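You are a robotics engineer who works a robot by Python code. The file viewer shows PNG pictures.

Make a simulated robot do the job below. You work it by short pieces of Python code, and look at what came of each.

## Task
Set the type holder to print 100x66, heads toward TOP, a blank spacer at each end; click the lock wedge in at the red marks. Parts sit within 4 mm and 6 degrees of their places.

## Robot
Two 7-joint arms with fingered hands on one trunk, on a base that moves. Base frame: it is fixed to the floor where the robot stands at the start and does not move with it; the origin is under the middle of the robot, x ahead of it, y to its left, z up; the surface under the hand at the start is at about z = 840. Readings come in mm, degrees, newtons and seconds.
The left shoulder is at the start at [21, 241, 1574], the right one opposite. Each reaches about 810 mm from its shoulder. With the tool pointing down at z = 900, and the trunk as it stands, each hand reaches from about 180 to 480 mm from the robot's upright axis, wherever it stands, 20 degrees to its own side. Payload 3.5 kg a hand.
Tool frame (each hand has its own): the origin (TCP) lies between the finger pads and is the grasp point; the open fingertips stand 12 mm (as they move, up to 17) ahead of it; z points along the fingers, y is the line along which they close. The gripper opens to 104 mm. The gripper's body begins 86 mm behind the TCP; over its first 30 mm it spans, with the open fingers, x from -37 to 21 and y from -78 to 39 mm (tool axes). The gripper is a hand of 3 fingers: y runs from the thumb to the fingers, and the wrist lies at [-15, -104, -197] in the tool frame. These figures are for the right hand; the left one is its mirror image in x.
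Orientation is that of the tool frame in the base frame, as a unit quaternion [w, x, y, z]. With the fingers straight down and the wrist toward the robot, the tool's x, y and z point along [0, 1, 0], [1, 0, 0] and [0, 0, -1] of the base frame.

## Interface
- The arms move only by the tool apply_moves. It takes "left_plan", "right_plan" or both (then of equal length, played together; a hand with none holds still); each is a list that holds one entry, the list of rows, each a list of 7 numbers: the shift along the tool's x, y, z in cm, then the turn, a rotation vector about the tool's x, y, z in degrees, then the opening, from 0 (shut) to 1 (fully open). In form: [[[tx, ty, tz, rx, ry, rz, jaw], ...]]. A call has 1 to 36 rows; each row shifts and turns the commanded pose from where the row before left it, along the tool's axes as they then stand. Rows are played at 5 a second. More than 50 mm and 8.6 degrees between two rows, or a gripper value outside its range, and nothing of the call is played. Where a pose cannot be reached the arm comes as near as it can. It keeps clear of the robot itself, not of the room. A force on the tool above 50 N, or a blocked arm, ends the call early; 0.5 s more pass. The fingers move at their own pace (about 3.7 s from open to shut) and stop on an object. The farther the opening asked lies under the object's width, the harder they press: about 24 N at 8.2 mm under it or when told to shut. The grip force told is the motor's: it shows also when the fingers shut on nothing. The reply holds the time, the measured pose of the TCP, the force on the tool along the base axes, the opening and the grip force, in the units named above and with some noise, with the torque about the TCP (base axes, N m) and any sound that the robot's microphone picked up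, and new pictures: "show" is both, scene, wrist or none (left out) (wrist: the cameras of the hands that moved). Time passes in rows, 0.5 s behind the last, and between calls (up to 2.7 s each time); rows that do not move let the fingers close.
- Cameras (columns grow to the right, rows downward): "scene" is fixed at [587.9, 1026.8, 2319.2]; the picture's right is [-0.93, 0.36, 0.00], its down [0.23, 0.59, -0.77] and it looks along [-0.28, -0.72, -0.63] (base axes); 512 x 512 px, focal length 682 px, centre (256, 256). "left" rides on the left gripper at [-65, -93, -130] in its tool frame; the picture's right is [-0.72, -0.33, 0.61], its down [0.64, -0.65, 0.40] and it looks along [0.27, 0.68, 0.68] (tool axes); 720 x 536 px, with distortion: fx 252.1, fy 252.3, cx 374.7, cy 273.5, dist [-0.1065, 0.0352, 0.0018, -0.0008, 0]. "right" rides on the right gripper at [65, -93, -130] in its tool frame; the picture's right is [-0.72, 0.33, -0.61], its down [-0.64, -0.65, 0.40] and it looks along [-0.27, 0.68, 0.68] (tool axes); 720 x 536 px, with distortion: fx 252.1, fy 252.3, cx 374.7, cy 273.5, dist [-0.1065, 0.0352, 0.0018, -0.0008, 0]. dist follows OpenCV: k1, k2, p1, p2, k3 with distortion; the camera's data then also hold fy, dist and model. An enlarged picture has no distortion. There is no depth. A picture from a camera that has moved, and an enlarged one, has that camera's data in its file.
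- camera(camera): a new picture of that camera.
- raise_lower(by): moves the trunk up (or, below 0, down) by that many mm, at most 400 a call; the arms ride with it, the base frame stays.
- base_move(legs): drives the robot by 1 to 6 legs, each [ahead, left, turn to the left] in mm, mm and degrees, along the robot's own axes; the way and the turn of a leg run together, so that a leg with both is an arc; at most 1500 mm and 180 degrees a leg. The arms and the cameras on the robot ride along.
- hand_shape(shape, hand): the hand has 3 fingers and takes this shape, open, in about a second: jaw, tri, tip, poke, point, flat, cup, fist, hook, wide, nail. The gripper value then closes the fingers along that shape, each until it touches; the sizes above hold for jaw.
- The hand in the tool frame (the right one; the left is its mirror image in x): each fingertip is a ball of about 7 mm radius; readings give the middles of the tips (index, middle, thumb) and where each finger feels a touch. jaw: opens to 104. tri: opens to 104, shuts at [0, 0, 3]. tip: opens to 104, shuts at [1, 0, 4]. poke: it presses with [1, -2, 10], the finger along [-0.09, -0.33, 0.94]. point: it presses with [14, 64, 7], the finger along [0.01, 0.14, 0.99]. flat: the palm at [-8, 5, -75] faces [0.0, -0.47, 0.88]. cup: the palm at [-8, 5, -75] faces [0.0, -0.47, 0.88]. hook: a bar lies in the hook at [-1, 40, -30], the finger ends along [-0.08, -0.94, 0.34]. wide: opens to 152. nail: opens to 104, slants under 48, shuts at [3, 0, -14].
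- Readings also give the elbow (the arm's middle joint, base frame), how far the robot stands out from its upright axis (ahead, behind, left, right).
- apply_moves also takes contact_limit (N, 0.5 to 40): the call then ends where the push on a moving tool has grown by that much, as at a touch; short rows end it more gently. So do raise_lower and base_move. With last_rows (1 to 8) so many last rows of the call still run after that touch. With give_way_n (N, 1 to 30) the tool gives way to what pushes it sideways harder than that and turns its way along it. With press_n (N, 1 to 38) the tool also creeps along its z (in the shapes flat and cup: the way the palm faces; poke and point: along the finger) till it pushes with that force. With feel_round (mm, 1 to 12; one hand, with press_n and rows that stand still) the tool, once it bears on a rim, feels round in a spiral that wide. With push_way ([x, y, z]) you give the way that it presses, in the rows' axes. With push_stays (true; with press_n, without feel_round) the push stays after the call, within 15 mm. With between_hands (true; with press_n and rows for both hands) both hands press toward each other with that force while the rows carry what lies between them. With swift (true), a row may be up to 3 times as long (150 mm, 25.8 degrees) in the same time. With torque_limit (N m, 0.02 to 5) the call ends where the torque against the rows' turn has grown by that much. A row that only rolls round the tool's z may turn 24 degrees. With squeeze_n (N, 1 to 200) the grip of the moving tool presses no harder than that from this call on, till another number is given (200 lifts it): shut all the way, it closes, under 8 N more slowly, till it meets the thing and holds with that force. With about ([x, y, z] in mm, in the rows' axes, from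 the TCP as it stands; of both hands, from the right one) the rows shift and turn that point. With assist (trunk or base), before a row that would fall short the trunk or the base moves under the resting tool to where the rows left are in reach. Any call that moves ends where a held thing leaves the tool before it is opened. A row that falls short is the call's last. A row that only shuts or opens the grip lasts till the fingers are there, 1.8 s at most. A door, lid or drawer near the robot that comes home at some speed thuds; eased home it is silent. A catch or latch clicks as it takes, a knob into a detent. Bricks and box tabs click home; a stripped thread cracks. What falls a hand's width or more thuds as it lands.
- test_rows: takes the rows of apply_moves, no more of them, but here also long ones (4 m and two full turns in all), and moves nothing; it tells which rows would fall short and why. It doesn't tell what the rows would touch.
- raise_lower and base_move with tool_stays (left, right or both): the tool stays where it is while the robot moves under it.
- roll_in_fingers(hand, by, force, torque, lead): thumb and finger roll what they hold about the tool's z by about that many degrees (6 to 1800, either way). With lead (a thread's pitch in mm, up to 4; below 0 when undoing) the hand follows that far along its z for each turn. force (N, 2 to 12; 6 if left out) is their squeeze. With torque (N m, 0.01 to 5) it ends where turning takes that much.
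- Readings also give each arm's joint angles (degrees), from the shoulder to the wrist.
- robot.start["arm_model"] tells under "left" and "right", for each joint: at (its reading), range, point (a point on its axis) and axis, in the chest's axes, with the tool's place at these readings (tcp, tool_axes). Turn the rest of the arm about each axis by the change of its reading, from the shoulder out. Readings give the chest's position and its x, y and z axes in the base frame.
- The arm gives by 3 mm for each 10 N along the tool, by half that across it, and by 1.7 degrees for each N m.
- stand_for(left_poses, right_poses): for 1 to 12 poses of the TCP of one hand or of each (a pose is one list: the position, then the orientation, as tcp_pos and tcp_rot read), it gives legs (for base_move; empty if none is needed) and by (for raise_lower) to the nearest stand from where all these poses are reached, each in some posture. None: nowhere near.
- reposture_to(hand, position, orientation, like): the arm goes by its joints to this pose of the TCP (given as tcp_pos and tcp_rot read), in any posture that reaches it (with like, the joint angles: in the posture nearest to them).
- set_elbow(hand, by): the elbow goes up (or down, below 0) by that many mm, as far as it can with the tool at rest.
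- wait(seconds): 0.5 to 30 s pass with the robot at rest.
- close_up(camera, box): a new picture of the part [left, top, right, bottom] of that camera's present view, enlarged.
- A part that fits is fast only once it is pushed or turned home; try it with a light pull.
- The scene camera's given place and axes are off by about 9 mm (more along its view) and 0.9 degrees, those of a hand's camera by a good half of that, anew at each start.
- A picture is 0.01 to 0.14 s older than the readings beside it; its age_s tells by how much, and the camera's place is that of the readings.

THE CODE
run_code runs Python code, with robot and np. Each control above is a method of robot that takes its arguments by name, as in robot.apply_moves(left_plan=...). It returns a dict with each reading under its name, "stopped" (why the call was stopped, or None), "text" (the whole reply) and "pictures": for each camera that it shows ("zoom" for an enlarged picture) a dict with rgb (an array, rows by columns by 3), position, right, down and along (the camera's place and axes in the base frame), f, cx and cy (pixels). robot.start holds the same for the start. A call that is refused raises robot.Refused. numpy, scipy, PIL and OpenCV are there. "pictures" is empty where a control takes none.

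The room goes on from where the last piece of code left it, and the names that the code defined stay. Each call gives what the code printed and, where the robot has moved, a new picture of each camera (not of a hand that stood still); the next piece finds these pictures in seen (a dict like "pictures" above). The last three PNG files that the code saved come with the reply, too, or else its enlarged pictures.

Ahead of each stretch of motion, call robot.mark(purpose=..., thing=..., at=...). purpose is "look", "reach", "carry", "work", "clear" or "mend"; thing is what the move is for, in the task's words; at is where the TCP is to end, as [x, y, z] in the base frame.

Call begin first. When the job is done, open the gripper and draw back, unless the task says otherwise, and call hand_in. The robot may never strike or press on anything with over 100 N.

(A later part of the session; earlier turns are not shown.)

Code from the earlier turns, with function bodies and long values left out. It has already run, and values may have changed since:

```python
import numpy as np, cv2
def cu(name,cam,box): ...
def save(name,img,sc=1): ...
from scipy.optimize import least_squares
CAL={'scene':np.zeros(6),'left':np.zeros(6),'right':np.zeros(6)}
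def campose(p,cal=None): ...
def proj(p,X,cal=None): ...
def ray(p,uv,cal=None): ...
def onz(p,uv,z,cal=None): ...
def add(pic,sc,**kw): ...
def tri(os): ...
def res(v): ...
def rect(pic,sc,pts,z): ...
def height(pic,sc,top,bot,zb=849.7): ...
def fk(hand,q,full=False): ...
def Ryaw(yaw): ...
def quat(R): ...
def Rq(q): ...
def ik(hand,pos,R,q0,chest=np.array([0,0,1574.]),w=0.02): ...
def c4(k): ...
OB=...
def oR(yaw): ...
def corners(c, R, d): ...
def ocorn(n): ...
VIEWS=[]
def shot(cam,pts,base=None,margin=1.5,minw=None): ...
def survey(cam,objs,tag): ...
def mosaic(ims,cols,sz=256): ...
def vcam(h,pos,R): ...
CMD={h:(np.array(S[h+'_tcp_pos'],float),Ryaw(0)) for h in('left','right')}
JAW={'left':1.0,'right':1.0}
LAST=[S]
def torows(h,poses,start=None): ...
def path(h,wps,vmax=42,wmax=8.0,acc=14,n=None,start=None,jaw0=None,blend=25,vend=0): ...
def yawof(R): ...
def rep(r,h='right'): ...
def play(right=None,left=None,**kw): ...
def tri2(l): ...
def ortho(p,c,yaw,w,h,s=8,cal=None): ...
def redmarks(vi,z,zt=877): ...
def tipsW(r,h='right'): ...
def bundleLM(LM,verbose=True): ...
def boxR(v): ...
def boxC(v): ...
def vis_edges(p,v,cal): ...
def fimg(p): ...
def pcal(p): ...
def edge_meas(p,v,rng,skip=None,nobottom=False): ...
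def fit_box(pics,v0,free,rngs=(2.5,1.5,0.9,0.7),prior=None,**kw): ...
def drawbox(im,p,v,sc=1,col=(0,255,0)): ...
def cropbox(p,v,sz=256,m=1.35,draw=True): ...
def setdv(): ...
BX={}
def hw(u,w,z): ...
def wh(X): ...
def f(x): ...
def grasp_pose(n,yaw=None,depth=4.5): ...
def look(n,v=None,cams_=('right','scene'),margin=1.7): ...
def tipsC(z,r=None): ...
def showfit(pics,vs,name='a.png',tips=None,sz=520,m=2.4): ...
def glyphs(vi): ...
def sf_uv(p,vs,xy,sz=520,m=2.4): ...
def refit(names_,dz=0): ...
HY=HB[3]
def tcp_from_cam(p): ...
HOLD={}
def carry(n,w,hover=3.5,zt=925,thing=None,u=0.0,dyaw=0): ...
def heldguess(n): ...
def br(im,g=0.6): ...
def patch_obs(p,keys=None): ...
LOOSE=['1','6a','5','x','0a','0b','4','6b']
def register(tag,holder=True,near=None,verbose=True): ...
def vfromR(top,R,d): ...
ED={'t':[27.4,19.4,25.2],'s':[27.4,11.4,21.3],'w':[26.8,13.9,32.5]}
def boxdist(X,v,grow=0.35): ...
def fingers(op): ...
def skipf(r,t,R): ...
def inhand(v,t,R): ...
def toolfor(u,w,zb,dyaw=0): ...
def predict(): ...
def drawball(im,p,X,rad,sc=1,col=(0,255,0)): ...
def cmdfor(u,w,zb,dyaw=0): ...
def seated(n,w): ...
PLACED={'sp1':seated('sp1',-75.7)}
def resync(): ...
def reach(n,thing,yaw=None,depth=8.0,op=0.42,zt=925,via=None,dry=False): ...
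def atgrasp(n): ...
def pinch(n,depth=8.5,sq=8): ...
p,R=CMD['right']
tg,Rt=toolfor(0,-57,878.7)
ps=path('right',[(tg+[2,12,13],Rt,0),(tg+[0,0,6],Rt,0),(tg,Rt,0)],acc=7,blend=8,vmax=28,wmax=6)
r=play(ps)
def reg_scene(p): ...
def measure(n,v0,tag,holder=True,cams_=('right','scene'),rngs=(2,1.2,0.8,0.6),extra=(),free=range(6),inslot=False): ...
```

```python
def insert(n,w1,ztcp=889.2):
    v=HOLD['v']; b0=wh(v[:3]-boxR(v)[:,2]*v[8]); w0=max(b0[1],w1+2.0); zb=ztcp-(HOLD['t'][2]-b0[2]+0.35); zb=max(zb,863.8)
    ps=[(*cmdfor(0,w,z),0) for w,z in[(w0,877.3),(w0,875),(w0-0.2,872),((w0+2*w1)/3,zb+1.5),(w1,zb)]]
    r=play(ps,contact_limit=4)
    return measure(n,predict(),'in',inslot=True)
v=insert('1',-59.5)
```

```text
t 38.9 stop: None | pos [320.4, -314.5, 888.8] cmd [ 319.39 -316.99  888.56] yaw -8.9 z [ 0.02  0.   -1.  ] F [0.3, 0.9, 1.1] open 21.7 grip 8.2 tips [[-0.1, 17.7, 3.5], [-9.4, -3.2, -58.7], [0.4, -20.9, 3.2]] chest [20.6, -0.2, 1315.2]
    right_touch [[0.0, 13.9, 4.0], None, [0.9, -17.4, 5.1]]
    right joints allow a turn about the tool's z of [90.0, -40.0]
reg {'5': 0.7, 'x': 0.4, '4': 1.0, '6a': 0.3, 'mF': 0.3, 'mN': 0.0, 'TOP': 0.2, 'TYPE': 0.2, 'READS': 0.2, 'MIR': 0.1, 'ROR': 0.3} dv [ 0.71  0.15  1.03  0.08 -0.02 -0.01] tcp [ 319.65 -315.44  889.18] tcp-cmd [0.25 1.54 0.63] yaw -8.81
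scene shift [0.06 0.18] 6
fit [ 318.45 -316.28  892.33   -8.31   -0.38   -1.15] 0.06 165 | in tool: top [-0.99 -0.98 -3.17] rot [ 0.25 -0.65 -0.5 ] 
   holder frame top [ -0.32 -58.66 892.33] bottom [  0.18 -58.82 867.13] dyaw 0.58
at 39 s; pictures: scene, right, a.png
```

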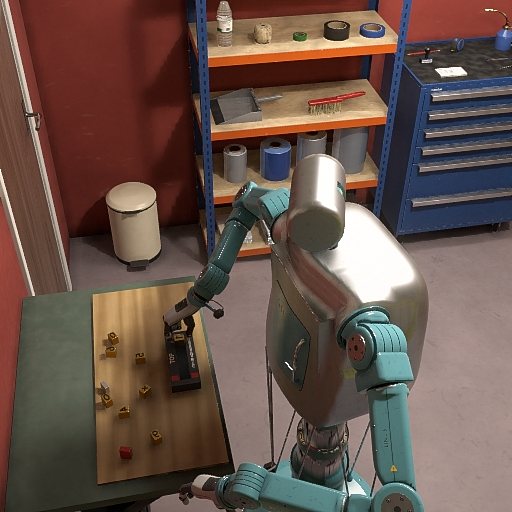

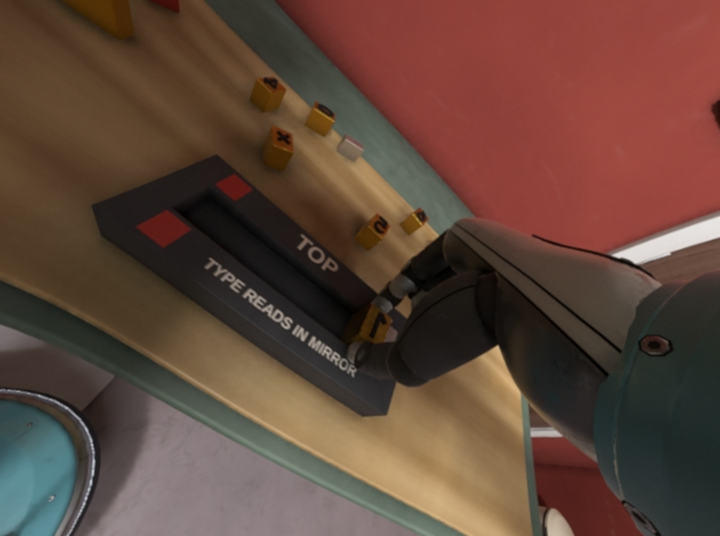

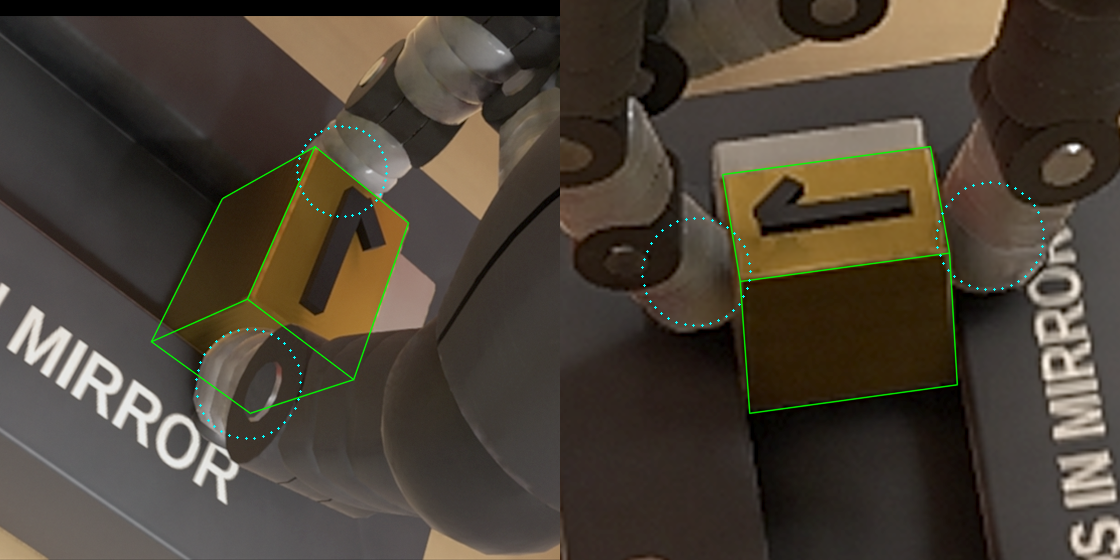

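```python
def release(thing,op=0.40,dw=0.0):
    p,R=CMD['right']; p=p+[0,0,1.0]+oR(HY)@np.array([0,dw,0])
    robot.mark(purpose='clear',thing=thing,at=[p[0],p[1],925.0])
    return play([(p,R,0),(p,R,op)])
def clearance(n,yaw=None,op=44,depth=8):
    g,Rg=grasp_pose(n,yaw,depth); F=fingers(op); X=g+F[:,:3]@Rg.T
    return {m:round(float((boxdist(X,BX[m])-F[:,3]).min()),1) for m in BX if m!=n and m not in PLACED and np.linalg.norm(BX[m][:2]-g[:2])<90}
def checkseated(n,w):
    v=measure(n,seated(n,w),'released',inslot=True,free=[0,1,2,3]); PLACED[n]=v; return wh(v[:3])
r=release('type 1'); L=checkseated('1',-59.3)
print(clearance('0a'),clearance('0b'),clearance('x'),clearance('6a'),clearance('6b'))
```

```text
t 40.4 stop: None | pos [320.3, -314.8, 888.8] cmd [ 319.39 -316.99  889.56] yaw -8.9 z [ 0.02  0.   -1.  ] F [0.0, -0.8, -0.5] open 40.8 grip 0.0 tips [[0.1, 28.2, 4.0], [-9.1, -3.5, -47.7], [-0.4, -28.6, 2.6]] chest [20.6, -0.2, 1315.2]
    right joints allow a turn about the tool's z of [90.0, -40.0]
reg {'5': 0.8, 'x': 0.4, '4': 0.8, '6a': 0.3, 'mF': 0.3, 'mN': 0.1, 'TOP': 0.3, 'TYPE': 0.2, 'READS': 0.2, 'MIR': 0.4} dv [ 0.76  0.19  1.08  0.08 -0.03 -0.  ] tcp [ 319.52 -315.77  889.17] tcp-cmd [ 0.13  1.22 -0.39] yaw -8.83
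scene shift [0.06 0.21] 6
fit [ 318.63 -316.29  889.42   -8.84    0.      0.  ] 0.1 175 | in tool: top [-0.65 -0.8  -0.27] rot [ 1.36 -0.22  0.01] 
   holder frame top [ -0.15 -58.64 889.42] bottom [ -0.15 -58.64 864.22] dyaw 0.06
{'6a': 10.8} {'4': 9.0, 'sp2': 2.9} {'4': 17.8} {'5': 30.8, '0a': 34.2} {'w': 55.4}
at 40 s; pictures: scene, right, a.png
```

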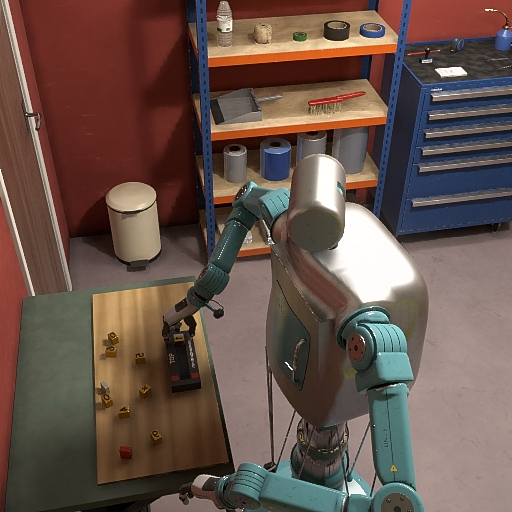

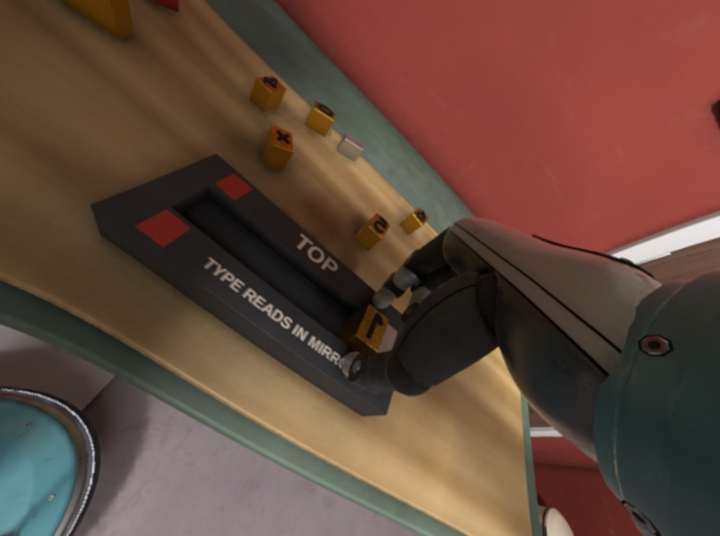

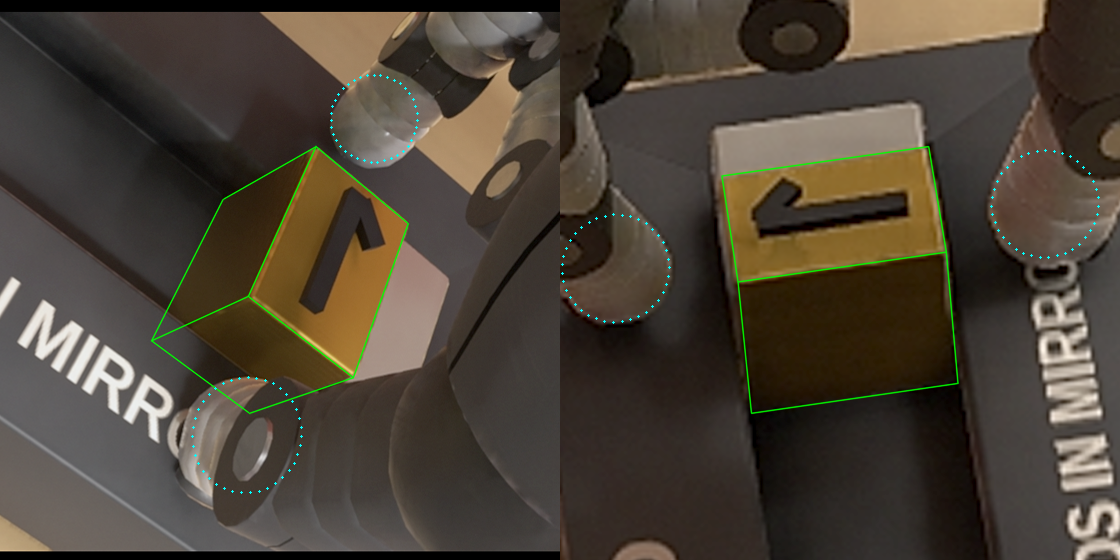

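```python
CMD['right']=(CMD['right'][0]+np.array([0.5,0.6,0]),CMD['right'][1])
r=reach('0a','type 0',op=0.40,zt=920)
```

```text
t 43.5 stop: None | pos [493.9, -410.0, 868.3] cmd [ 494.08 -409.45  868.97] yaw -71.6 z [-0.   -0.01 -1.  ] F [-0.6, -0.2, -0.4] open 41.1 grip 0.2 tips [[0.1, 28.2, 4.0], [-8.9, -4.0, -47.2], [-0.4, -28.6, 2.6]] chest [20.5, -0.2, 1315.6]
    right joints allow a turn about the tool's z of [60.0, -150.0]
[28.0, 30.2, -27.1, 79.8, -0.5, -90.6, 88.2]
reg {'6a': 0.4} dv [-0.26 -1.57  0.17  0.07 -0.02  0.02] tcp [ 494.7  -409.55  868.87] tcp-cmd [ 0.63 -0.09 -0.11] yaw -71.45
seen-model [-0.42 -0.04  0.    0.92] tips in part frame [[ 29.01   0.53  -8.5 ]
 [-27.8    1.08  -7.31]]
at 44 s; pictures: scene, right, a.png
```

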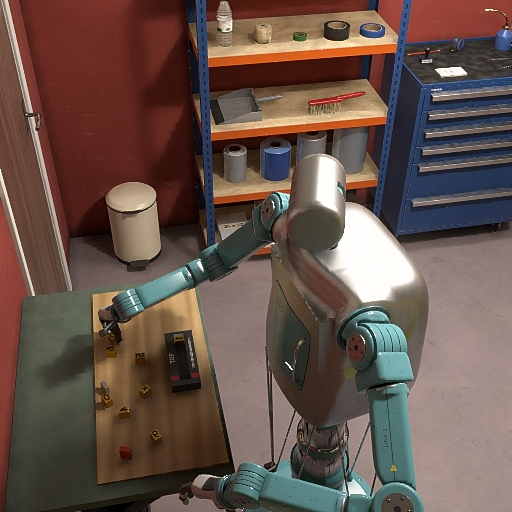

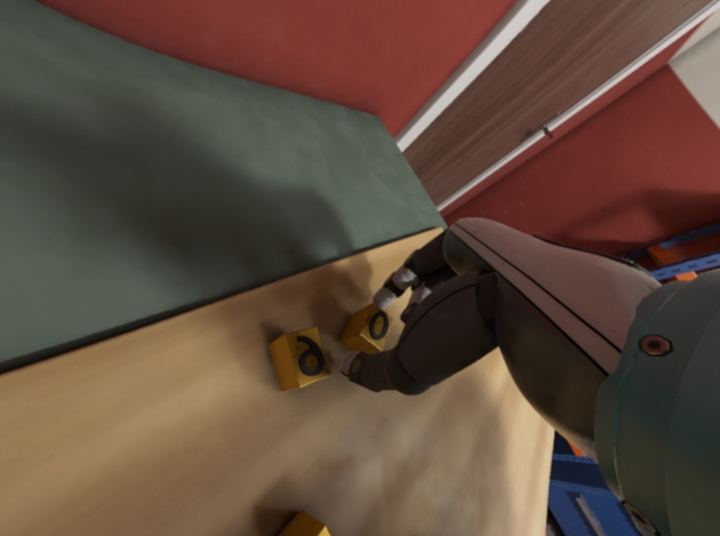

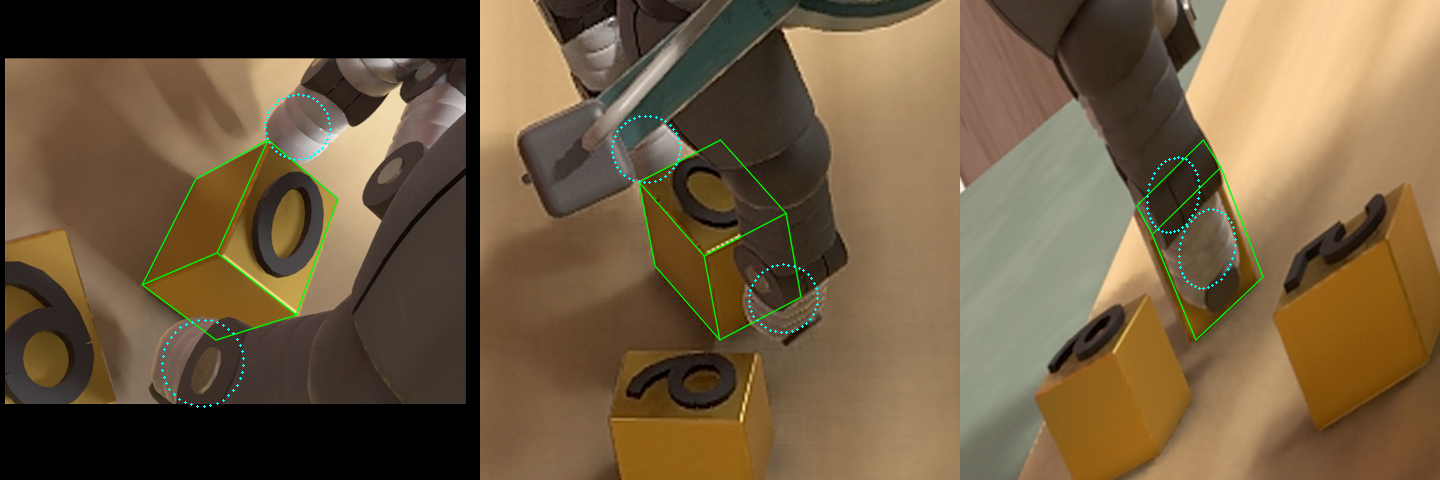

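```python
def carry(n,w,thing,zb=902,vmax=28,wmax=6.5):
    p,R=CMD['right']; tg,Rt=toolfor(0,w,878.8); dz=zb-878.8; off=oR(HY)@np.array([0,2.0,0])
    ps=path('right',[(np.r_[p[:2],tg[2]+dz-5],R,0),(tg+off+[0,0,dz+3],Rt,0),(tg,Rt,0)],acc=7,blend=14,vmax=vmax,wmax=wmax)
    t=robot.test_rows(right_plan=[torows('right',ps)])['text']
    if not t.startswith('every row'): print(len(ps),t); return None
    robot.mark(purpose='carry',thing=thing,at=toolfor(0,w-3,867)[0].tolist())
    r=play(ps); print(len(ps),r['right_joint angles'])
    if not r['stopped']: return measure(n,predict(),'hover')
def okgrip():
    o=HOLD['o']; return LAST[0]['right_gripper_force']>5 and abs(o[0])<2.5 and abs(o[1])<3 and o[2]<-2
v=pinch('0a',depth=8)
if okgrip(): v=carry('0a',-36,'type 0')
```

```text
t 45.9 stop: None | pos [493.0, -406.6, 868.8] cmd [ 493.31 -409.21  868.9 ] yaw -71.5 z [-0. -0. -1.] F [-0.1, 0.1, -0.4] open 24.2 grip 7.7 tips [[1.9, 18.0, 3.6], [-8.4, -3.8, -54.2], [-0.2, -20.4, 3.2]] chest [20.5, -0.2, 1315.6]
    left_mean force [0.26, -0.07, 0.25]
    right_mean force [0.13, 0.35, 0.13]
    right_touch [[1.3, 12.9, 4.4], None, [0.6, -14.5, 3.2]]
    right joints allow a turn about the tool's z of [60.0, -150.0]
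reg {'6a': 0.4} dv [-0.76 -0.72  0.03  0.04 -0.04  0.03] tcp [ 493.67 -409.73  867.68] tcp-cmd [ 0.36 -0.52 -1.22] yaw -71.31
fit [ 493.56 -407.76  873.81  -69.88    0.15   -0.9 ] 0.1 208 | in tool: top [ 0.52 -1.86 -6.15] rot [-0.53  0.32 -1.43] 
   holder frame top [ 186.83 -121.97  873.81] bottom [ 187.07 -122.29  848.62] dyaw -60.99
t 49.5 stop: None | pos [323.8, -294.1, 898.3] cmd [ 323.95 -294.81  898.19] yaw -10.3 z [-0.01 -0.01 -1.  ] F [0.4, -0.4, -0.6] open 23.9 grip 8.0 tips [[1.9, 18.0, 3.6], [-9.4, -2.4, -57.7], [-0.2, -20.4, 3.2]] chest [20.7, -0.3, 1315.2]
    right_touch [[1.1, 12.1, 3.3], None, [0.5, -14.4, 3.4]]
    right joints allow a turn about the tool's z of [80.0, -50.0]
16 [-6.6, 59.8, -31.9, 132.7, 5.0, -69.4, 70.1]
reg {'x': 0.3, '5': 0.5, '4': 0.7, '6a': 0.1, 'mF': 0.3, 'mN': 0.2, 'TOP': 0.2, 'TYPE': 0.1, 'READS': 0.1, 'MIR': 0.1, 'ROR': 0.1} dv [-0.31  1.06 -0.51  0.11 -0.08 -0.04] tcp [ 324.04 -294.66  897.74] tcp-cmd [ 0.09  0.14 -0.45] yaw -10.20
scene shift [0.06 0.25] 6
fit [ 322.96 -294.11  902.98   -9.15   -0.83   -0.29] 0.07 189 | in tool: top [ 0.31 -1.2  -5.23] rot [-0.7  -0.35 -1.05] 
   holder frame top [  0.71 -36.06 902.98] bottom [  0.83 -36.43 877.78] dyaw -0.26
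at 50 s; pictures: scene, right, a.png
```

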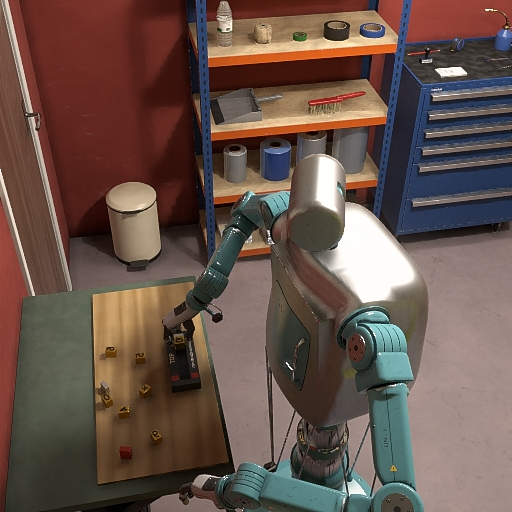

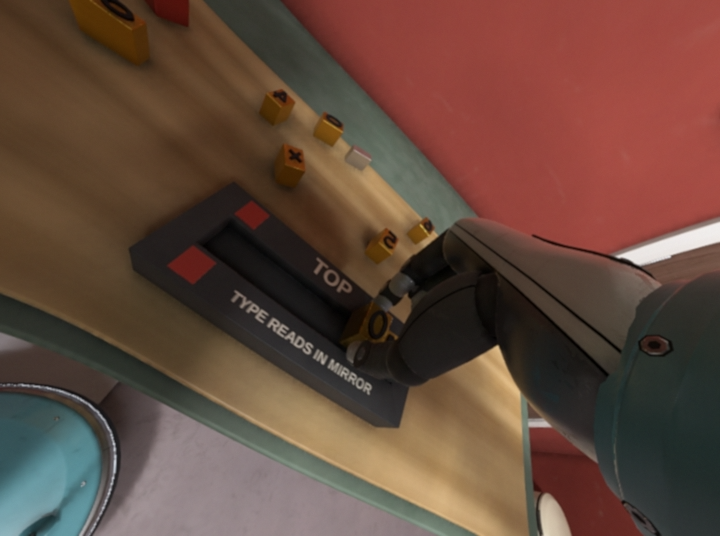

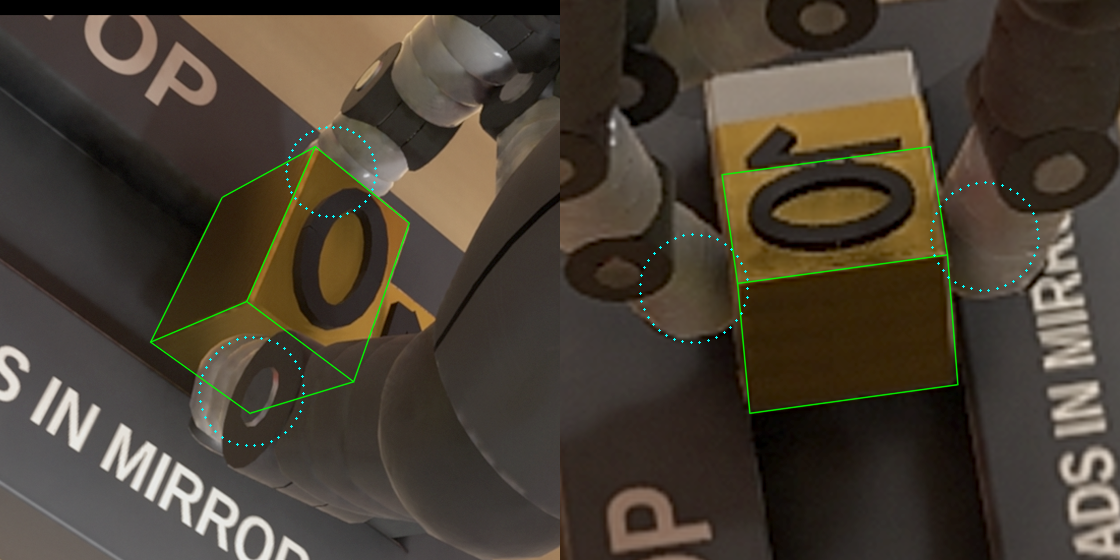

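```python
def insert(n,w1,ztcp=890.0,lim=5):
    v=HOLD['v']; b0=wh(v[:3]-boxR(v)[:,2]*v[8]); w0=max(b0[1],w1+3.0); zb=ztcp-(HOLD['t'][2]-b0[2]+0.35); zb=max(zb,864.3)
    ps=[(*cmdfor(0,w,z),0) for w,z in[(w0,877.3),(w0,875),(w0-0.3,872),((w0+2*w1)/3,zb+1.0),(w1,zb)]]
    r=play(ps,contact_limit=lim)
    return measure(n,predict(),'in',inslot=True)
v=insert('0a',-40.3)
```

```text
t 50.8 stop: None | pos [322.8, -297.6, 891.3] cmd [ 322.59 -298.8   890.44] yaw -10.3 z [-0.01  0.01 -1.  ] F [-0.7, 1.7, -0.8] open 24.5 grip 8.0 tips [[1.9, 18.0, 3.6], [-9.4, -2.4, -57.7], [0.8, -19.7, 2.9]] chest [20.7, -0.1, 1315.2]
    right_touch [[1.4, 12.8, 4.1], None, [1.2, -14.6, 2.9]]
    right joints allow a turn about the tool's z of [80.0, -50.0]
reg {'x': 0.2, '5': 0.3, '4': 0.8, '6a': 0.3, 'mF': 0.3, 'mN': 0.2, 'TOP': 0.3, 'TYPE': 0.2, 'READS': 0.1, 'MIR': 0.3, 'ROR': 0.3} dv [-0.22  0.65  0.46  0.04  0.03  0.01] tcp [ 322.13 -298.06  890.5 ] tcp-cmd [-0.46  0.74  0.06] yaw -10.22
scene shift [0.09 0.22] 6
fit [ 321.62 -297.05  895.74  -10.08   -0.3     0.42] 0.07 166 | in tool: top [ 0.91 -0.76 -5.23] rot [-0.4  -0.44 -0.14] 
   holder frame top [ -0.17 -39.17 895.74] bottom [ -0.36 -39.3  870.54] dyaw -1.19
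at 51 s; pictures: scene, right, a.png
```

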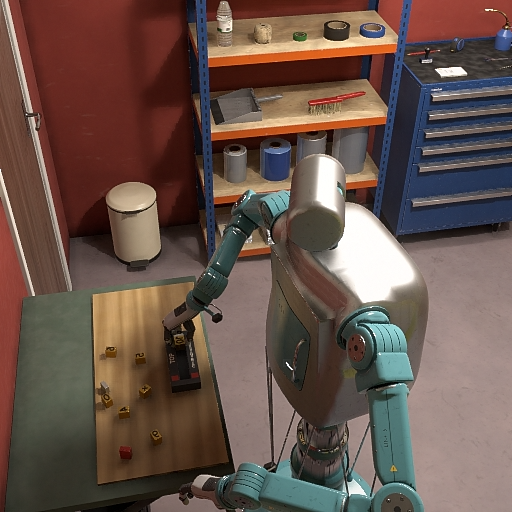

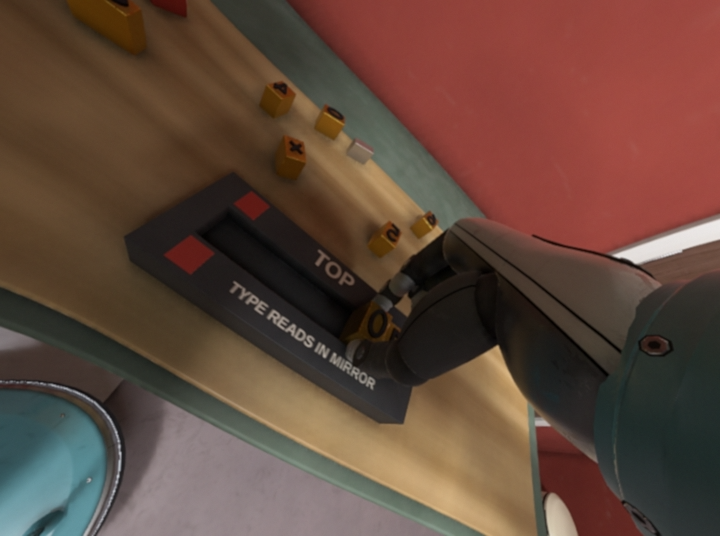

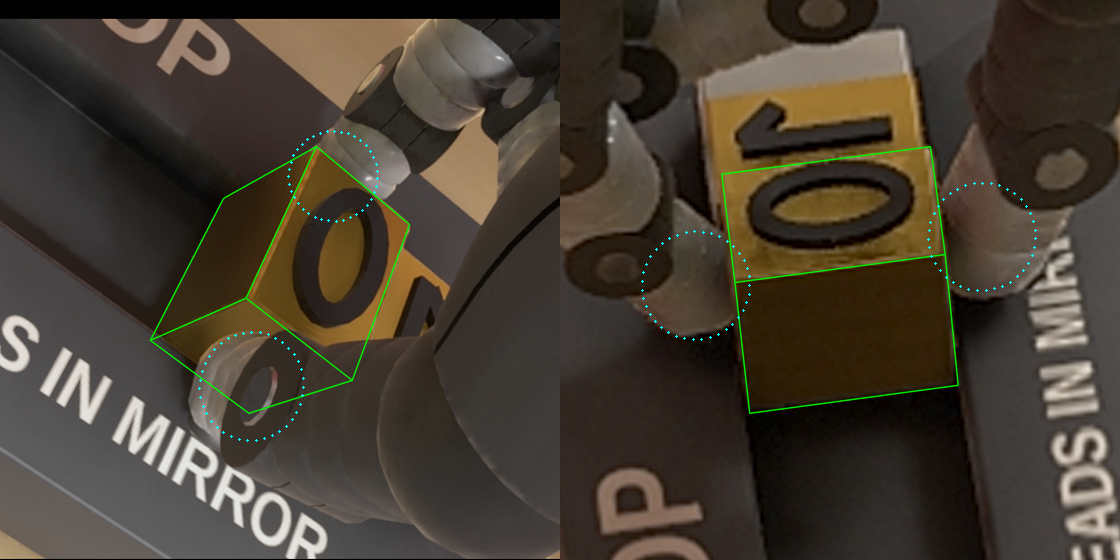

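```python
def release(thing,op=0.40,dw=0.3,ztcp=889.4):
    p,R=CMD['right']; p=p+[0,0,ztcp-HOLD['t'][2]]+oR(HY)@np.array([0,dw,0])
    robot.mark(purpose='clear',thing=thing,at=[p[0],p[1],920.0])
    return play([(p,R,0),(p,R,op)])
r=release('type 0',op=0.36); L=checkseated('0a',-39.3)
print(clearance('0b',op=38,depth=7),clearance('0b',op=36,depth=7))
```

```text
t 52.5 stop: None | pos [323.5, -297.2, 889.9] cmd [ 322.64 -298.51  889.34] yaw -10.3 z [-0.01  0.01 -1.  ] F [-0.4, 0.1, -0.2] open 36.9 grip 0.0 tips [[0.3, 25.0, 5.0], [-9.6, -3.8, -47.9], [0.4, -25.7, 3.4]] chest [20.6, -0.2, 1315.2]
    right joints allow a turn about the tool's z of [80.0, -50.0]
reg {'x': 0.2, '5': 0.3, '4': 0.9, '6a': 0.2, 'mF': 0.4, 'mN': 0.1, 'TOP': 0.2, 'TYPE': 0.1, 'READS': 0.2} dv [-0.24  0.8  -0.3   0.03  0.01  0.07] tcp [ 322.4  -298.93  889.22] tcp-cmd [-0.24 -0.42 -0.12] yaw -10.20
scene shift [0.16 0.37] 5
fit [ 321.42 -296.96  889.62  -10.09    0.      0.  ] 0.12 173 | in tool: top [ 1.76 -1.32 -0.36] rot [-0.71 -0.6  -0.12] 
   holder frame top [ -0.38 -39.12 889.62] bottom [ -0.38 -39.12 864.42] dyaw -1.19
{'4': 11.6, 'sp2': 3.1} {'4': 12.3, 'sp2': 3.2}
at 53 s; pictures: scene, right, a.png
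```

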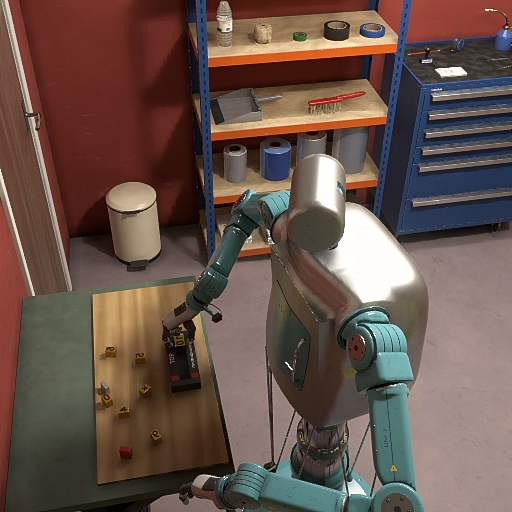

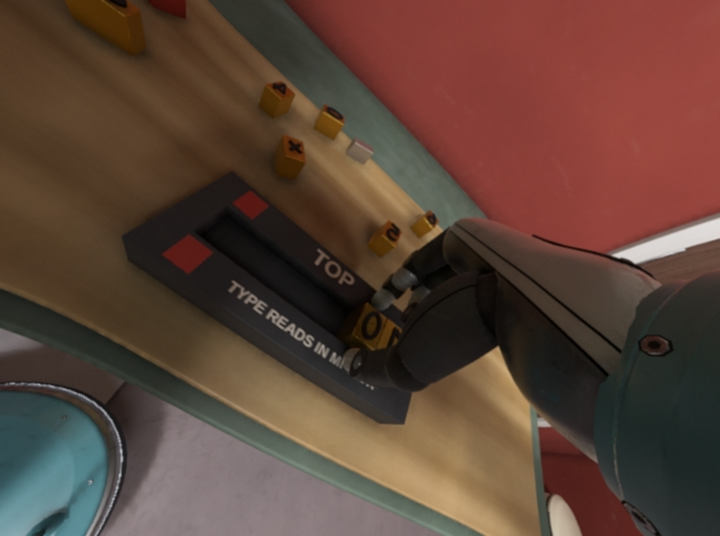

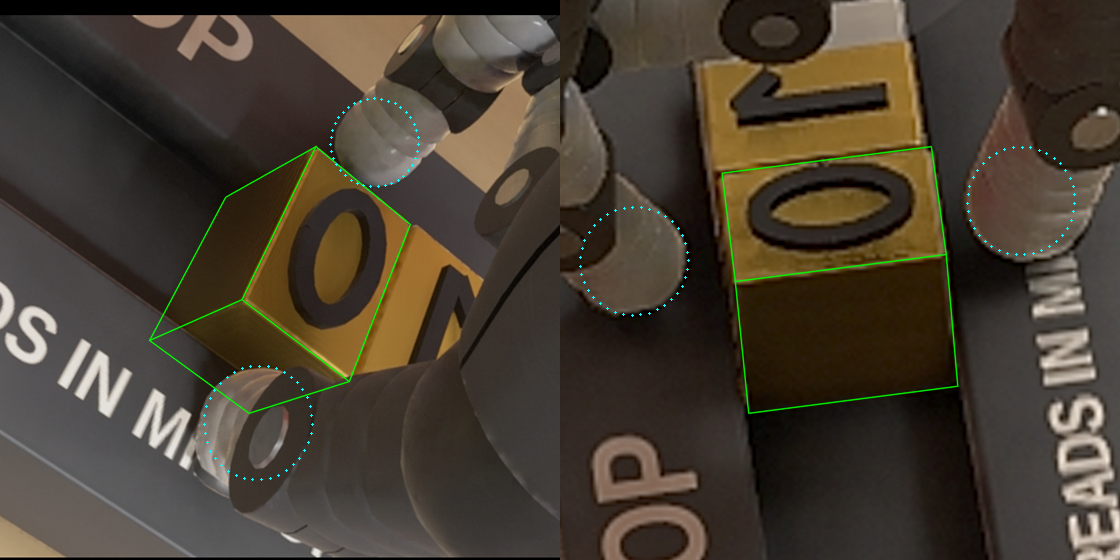

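```python
r=reach('0b','type 0',op=0.38,zt=920,depth=-5)
```

```text
t 55.5 stop: None | pos [554.4, -188.7, 881.7] cmd [ 553.7  -190.87  881.79] yaw -73.2 z [ 0. -0. -1.] F [-0.2, -0.1, -0.4] open 38.7 grip 0.0 tips [[0.0, 26.0, 3.5], [-9.1, -3.7, -47.0], [-0.4, -27.3, 3.2]] chest [20.7, -0.9, 1313.2]
    right joints allow a turn about the tool's z of [20.0, -160.0]
[45.3, -1.3, -35.5, 53.4, -14.4, -97.2, 99.5]
reg {'4': 0.7, 'x': 0.4} dv [-0.27 -0.54 -0.06  0.03  0.01  0.01] tcp [ 554.32 -189.52  881.74] tcp-cmd [ 0.62  1.35 -0.05] yaw -73.26
seen-model [-0.43 -0.38  0.    0.25] tips in part frame [[ 25.07   1.28   4.97]
 [-28.23   1.36   5.23]]
at 56 s; pictures: scene, right, a.png
```

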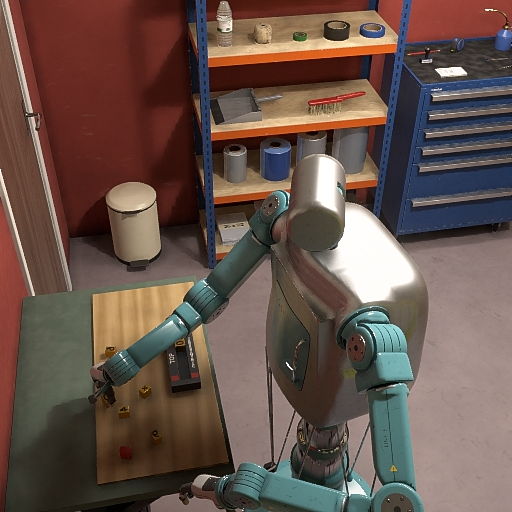

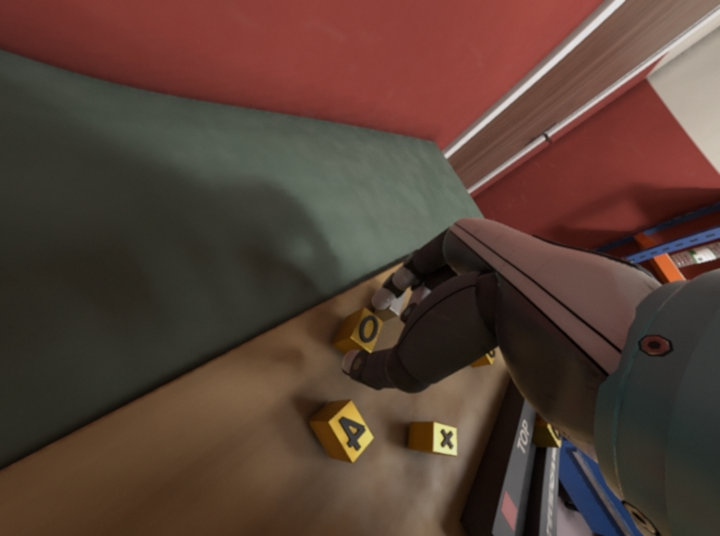

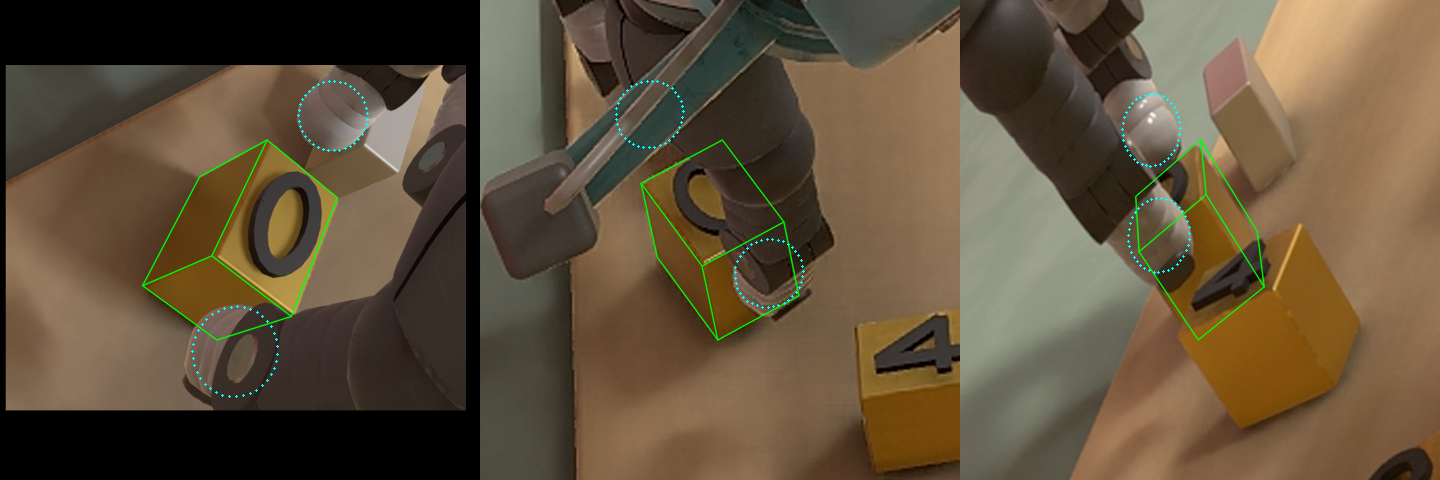

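```python
def pinch(n,depth=7.0,sq=8,lat=0.0):
    p0,R=CMD['right']; e=HOLD['err'].copy(); e[2]-=depth; e[:2]*=0.85; p=p0+e+R[:,0]*lat+R[:,1]*0.5; j=JAW['right']
    ps=[(p,R,j-0.06),(p,R,0.0)] if e[2]>-3 else [(np.r_[p[:2],p0[2]+e[2]*0.4],R,j),(np.r_[p[:2],p0[2]+e[2]*0.85],R,j),(p,R,j),(p,R,j-0.04),(p,R,0.0)]
    r=play(ps+[(p,R,0.0)],squeeze_n=sq)
    if n in LOOSE: LOOSE.remove(n)
    return measure(n,np.r_[BX[n][:6],ED[OB[n][0]]],'pinch '+n,holder=False,cams_=('right','scene','left'))
robot.mark(purpose='reach',thing='type 0',at=grasp_pose('0b',depth=7)[0].tolist())
v=pinch('0b',lat=0.4)
if okgrip(): v=carry('0b',-15.8,'type 0')
```

```text
t 58.2 stop: None | pos [553.7, -192.1, 870.0] cmd [ 553.56 -192.84  869.69] yaw -73.2 z [ 0. -0. -1.] F [0.6, 0.2, 0.9] open 25.2 grip 9.0 tips [[0.3, 18.2, 4.5], [-7.8, -4.2, -55.4], [0.3, -20.5, 3.4]] chest [20.7, -0.9, 1313.2]
    left_mean force [0.01, 0.12, 0.03]
    right_mean force [0.03, -0.05, -0.12]
    right_touch [[-0.3, 12.2, 3.7], None, [0.4, -14.4, 2.7]]
    right joints allow a turn about the tool's z of [20.0, -160.0]
reg {'4': 1.4, 'x': 0.8} dv [-0.8  -0.5  -0.11 -0.01  0.01  0.05] tcp [ 554.55 -192.17  870.46] tcp-cmd [0.99 0.67 0.77] yaw -73.14
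fit [ 554.31 -190.05  875.63  -72.92   -0.16    0.11] 0.07 252 | in tool: top [ 0.39 -2.09 -5.17] rot [ 0.23 -0.26 -0.23] 
   holder frame top [213.18 102.52 875.63] bottom [213.1  102.53 850.43] dyaw -64.02
t 61.8 stop: None | pos [328.7, -274.4, 898.5] cmd [ 327.43 -274.68  899.18] yaw -9.2 z [ 0.01  0.01 -1.  ] F [0.9, 0.7, -1.1] open 25.3 grip 8.2 tips [[0.8, 17.6, 4.5], [-8.2, -3.0, -58.7], [0.2, -21.6, 2.6]] chest [20.6, 0.8, 1314.6]
    right_touch [[1.4, 12.8, 3.7], None, [-0.5, -15.4, 3.0]]
    right joints allow a turn about the tool's z of [80.0, -50.0]
16 [-4.6, 56.9, -34.5, 132.9, 3.0, -70.4, 69.2]
reg {'x': 0.2, '6b': 0.2, '4': 0.6, 'mF': 0.4, 'mN': 0.1, 'TOP': 0.5, 'TYPE': 0.2, 'READS': 0.3, 'MIR': 0.3, 'ROR': 0.2} dv [ 0.81  1.34 -0.37  0.05  0.02 -0.04] tcp [ 326.77 -274.75  897.93] tcp-cmd [-0.66 -0.06 -1.25] yaw -8.98
scene shift [0.19 0.4 ] 5
fit [ 325.37 -274.37  901.97   -8.33    0.1    -0.28] 0.08 200 | in tool: top [ 0.19 -1.41 -4.05] rot [ 0.16 -0.3  -0.65] 
   holder frame top [  0.03 -16.18 901.97] bottom [  0.16 -16.14 876.77] dyaw 0.56
at 62 s; pictures: scene, right, a.png
```

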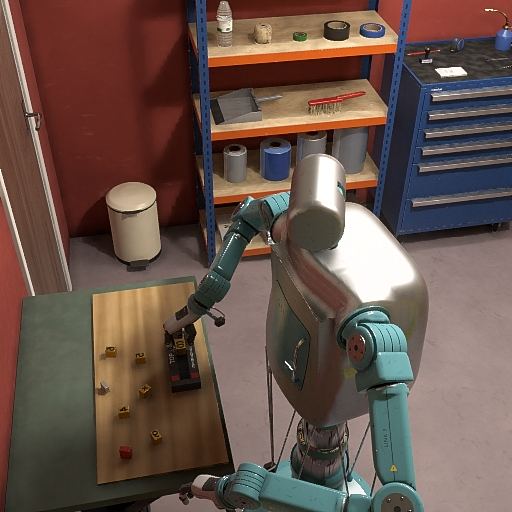

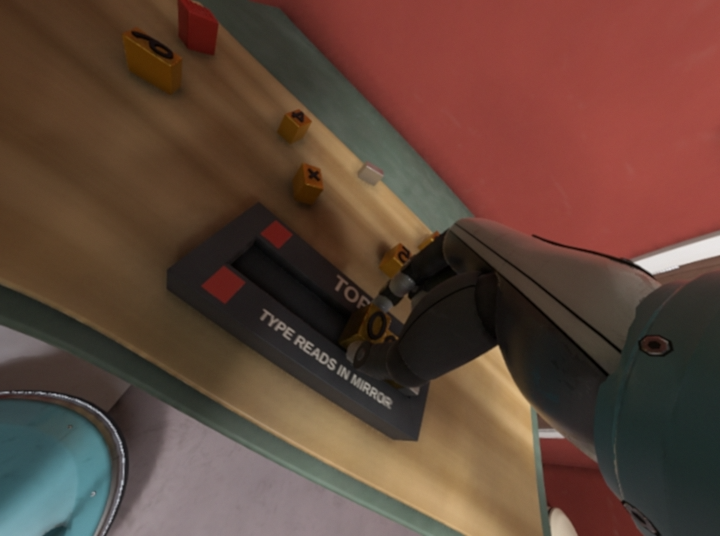

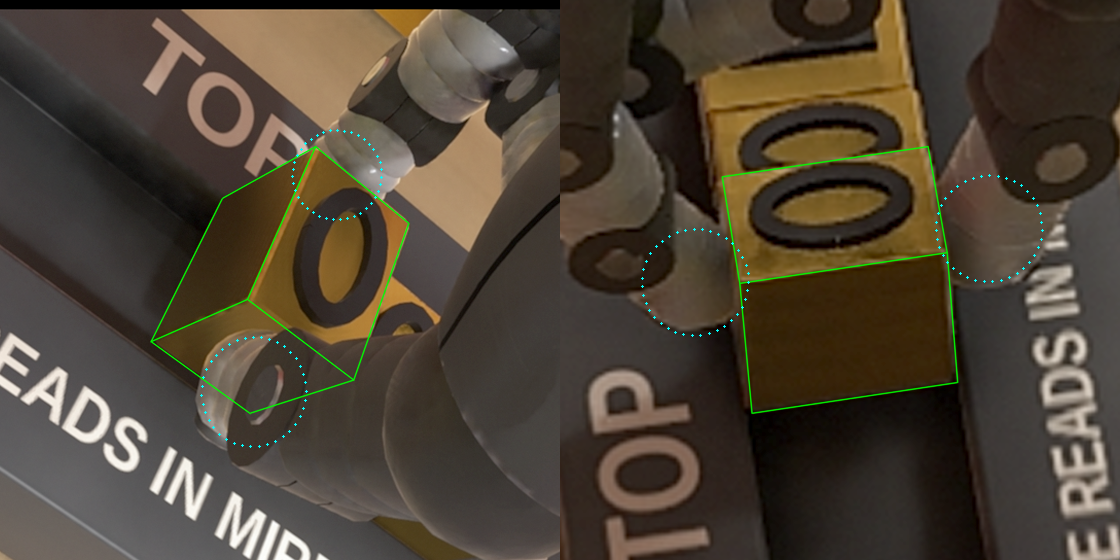

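```python
def insert(n,w1,ztcp=889.6,lim=5,dyaw=0):
    v=HOLD['v']; b0=wh(v[:3]-boxR(v)[:,2]*v[8]); w0=max(b0[1],w1+3.0); zb=ztcp-(HOLD['t'][2]-b0[2]+0.35); zb=max(zb,864.3)
    ps=[(*cmdfor(0,w,z,dyaw),0) for w,z in[(w0,min(877.3,b0[2]-0.6)),(w0,874.8),(w0-0.3,872),((w0+2*w1)/3,zb+1.0),(w1,zb)]]
    r=play(ps,contact_limit=lim)
    v=measure(n,predict(),'in',inslot=True); b=wh(v[:3]-boxR(v)[:,2]*v[8])
    return (not r['stopped']) and b[2]<872 and abs(v[4])<4 and abs(v[5])<4
if insert('0b',-20.0):
    r=release('type 0',op=0.38); L=checkseated('0b',-19.2)
```

```text
t 63.1 stop: None | pos [325.6, -276.5, 889.6] cmd [ 326.78 -278.47  890.84] yaw -9.6 z [-0.01  0.   -1.  ] F [-0.5, 0.8, -2.5] open 25.3 grip 7.8 tips [[0.8, 17.6, 4.5], [-8.2, -3.0, -58.7], [0.2, -21.6, 2.6]] chest [20.6, 0.8, 1314.6]
    right_touch [[1.1, 12.5, 4.5], None, [-0.9, -15.4, 3.5]]
    right joints allow a turn about the tool's z of [80.0, -50.0]
reg {'x': 0.3, '4': 0.9, 'mF': 0.4, 'mN': 0.3, 'TOP': 0.4, 'TYPE': 0.2, 'READS': 0.1, 'MIR': 0.3, 'ROR': 0.3} dv [-1.13  0.54  0.83  0.04 -0.01  0.06] tcp [ 326.32 -277.46  889.94] tcp-cmd [-0.46  1.01 -0.9 ] yaw -9.47
scene shift [0.2  0.38] 5
fit [ 325.12 -277.03  893.71   -8.91   -0.35    0.09] 0.08 174 | in tool: top [ 0.23 -1.27 -3.76] rot [-0.14 -0.45 -0.56] 
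   holder frame top [  0.2  -18.85 893.71] bottom [  0.16 -19.01 868.51] dyaw -0.02
t 64.6 stop: None | pos [325.7, -276.6, 889.3] cmd [ 326.82 -278.17  890.3 ] yaw -9.6 z [-0.01  0.   -1.  ] F [-0.7, -0.3, 0.5] open 38.9 grip 0.2 tips [[0.3, 25.5, 3.8], [-8.2, -4.2, -48.4], [-0.1, -26.8, 2.8]] chest [20.6, 0.9, 1314.6]
    right joints allow a turn about the tool's z of [80.0, -50.0]
reg {'x': 0.4, '4': 0.8, 'mF': 0.4, 'mN': 0.2, 'TOP': 0.4, 'TYPE': 0.2, 'READS': 0.1, 'ROR': 0.6} dv [-1.22  0.59  0.88  0.05 -0.01  0.07] tcp [ 326.36 -277.52  889.62] tcp-cmd [-0.47  0.65 -0.68] yaw -9.49
scene shift [0.29 0.43] 5
fit [ 324.69 -276.99  889.49   -9.88    0.      0.  ] 0.1 173 | in tool: top [ 0.25 -1.74  0.13] rot [-0.2  -0.07  0.39] 
   holder frame top [ -0.24 -18.88 889.49] bottom [ -0.24 -18.88 864.29] dyaw -0.99
at 65 s; pictures: scene, right, a.png
```

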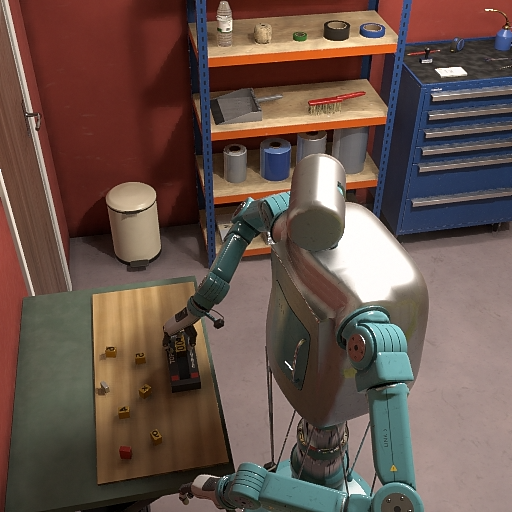

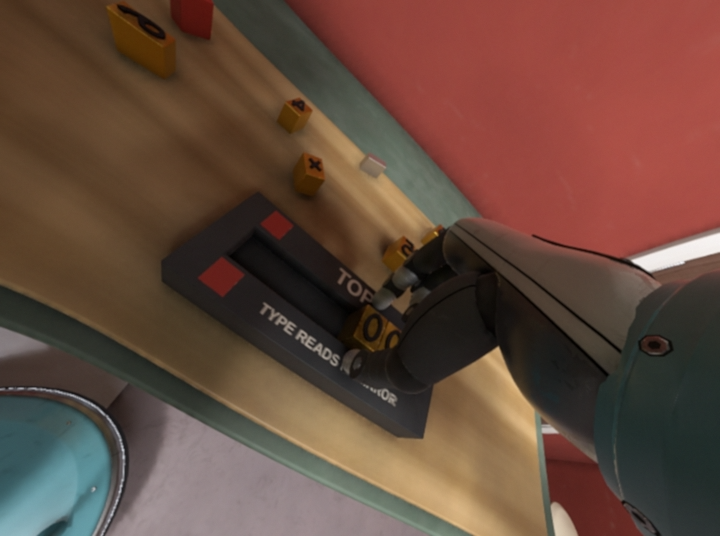

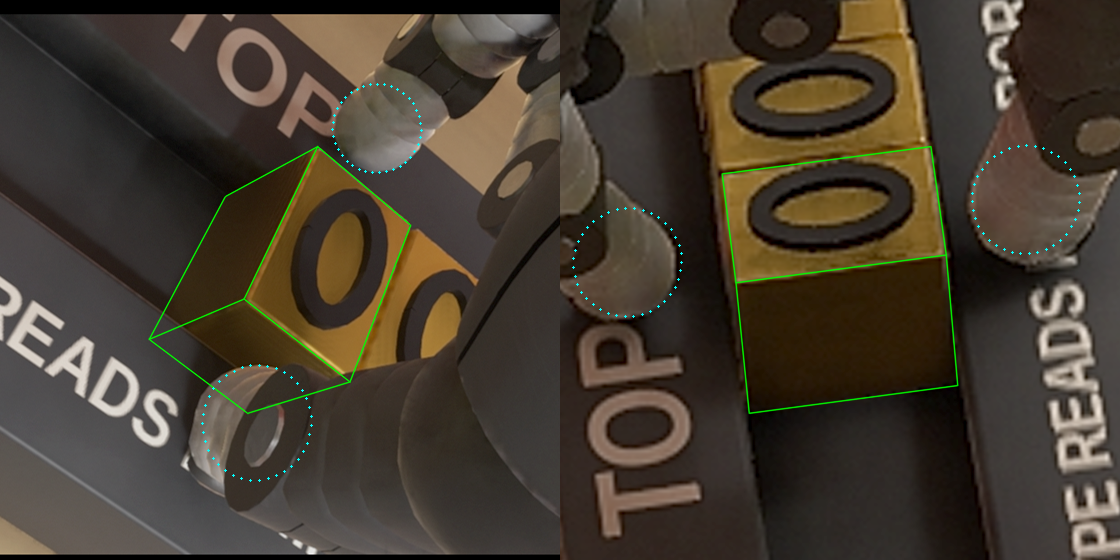

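```python
r=reach('x','type x',op=0.40,zt=920,depth=7)
```

```text
t 67.2 stop: None | pos [452.1, -184.6, 868.5] cmd [ 451.84 -185.08  869.8 ] yaw 30.9 z [-0. -0. -1.] F [-0.5, 0.0, 0.0] open 41.6 grip 0.1 tips [[1.3, 26.5, 4.5], [-9.2, -4.0, -46.8], [0.4, -28.1, 2.3]] chest [21.5, -0.5, 1314.4]
    right joints allow a turn about the tool's z of [140.0, -170.0]
[28.0, 42.3, -50.3, 101.4, 35.5, -50.4, 16.7]
reg {'4': 0.4, '6b': 0.2, '6a': 0.3} dv [-0.14 -0.85 -1.34  0.08  0.    0.06] tcp [ 451.94 -184.26  868.55] tcp-cmd [ 0.1   0.82 -1.25] yaw 31.08
seen-model [-0.24  0.05  0.   -1.19] tips in part frame [[ 27.54   2.4   -9.24]
 [-27.02   0.26  -7.07]]
at 67 s; pictures: scene, right, a.png
```

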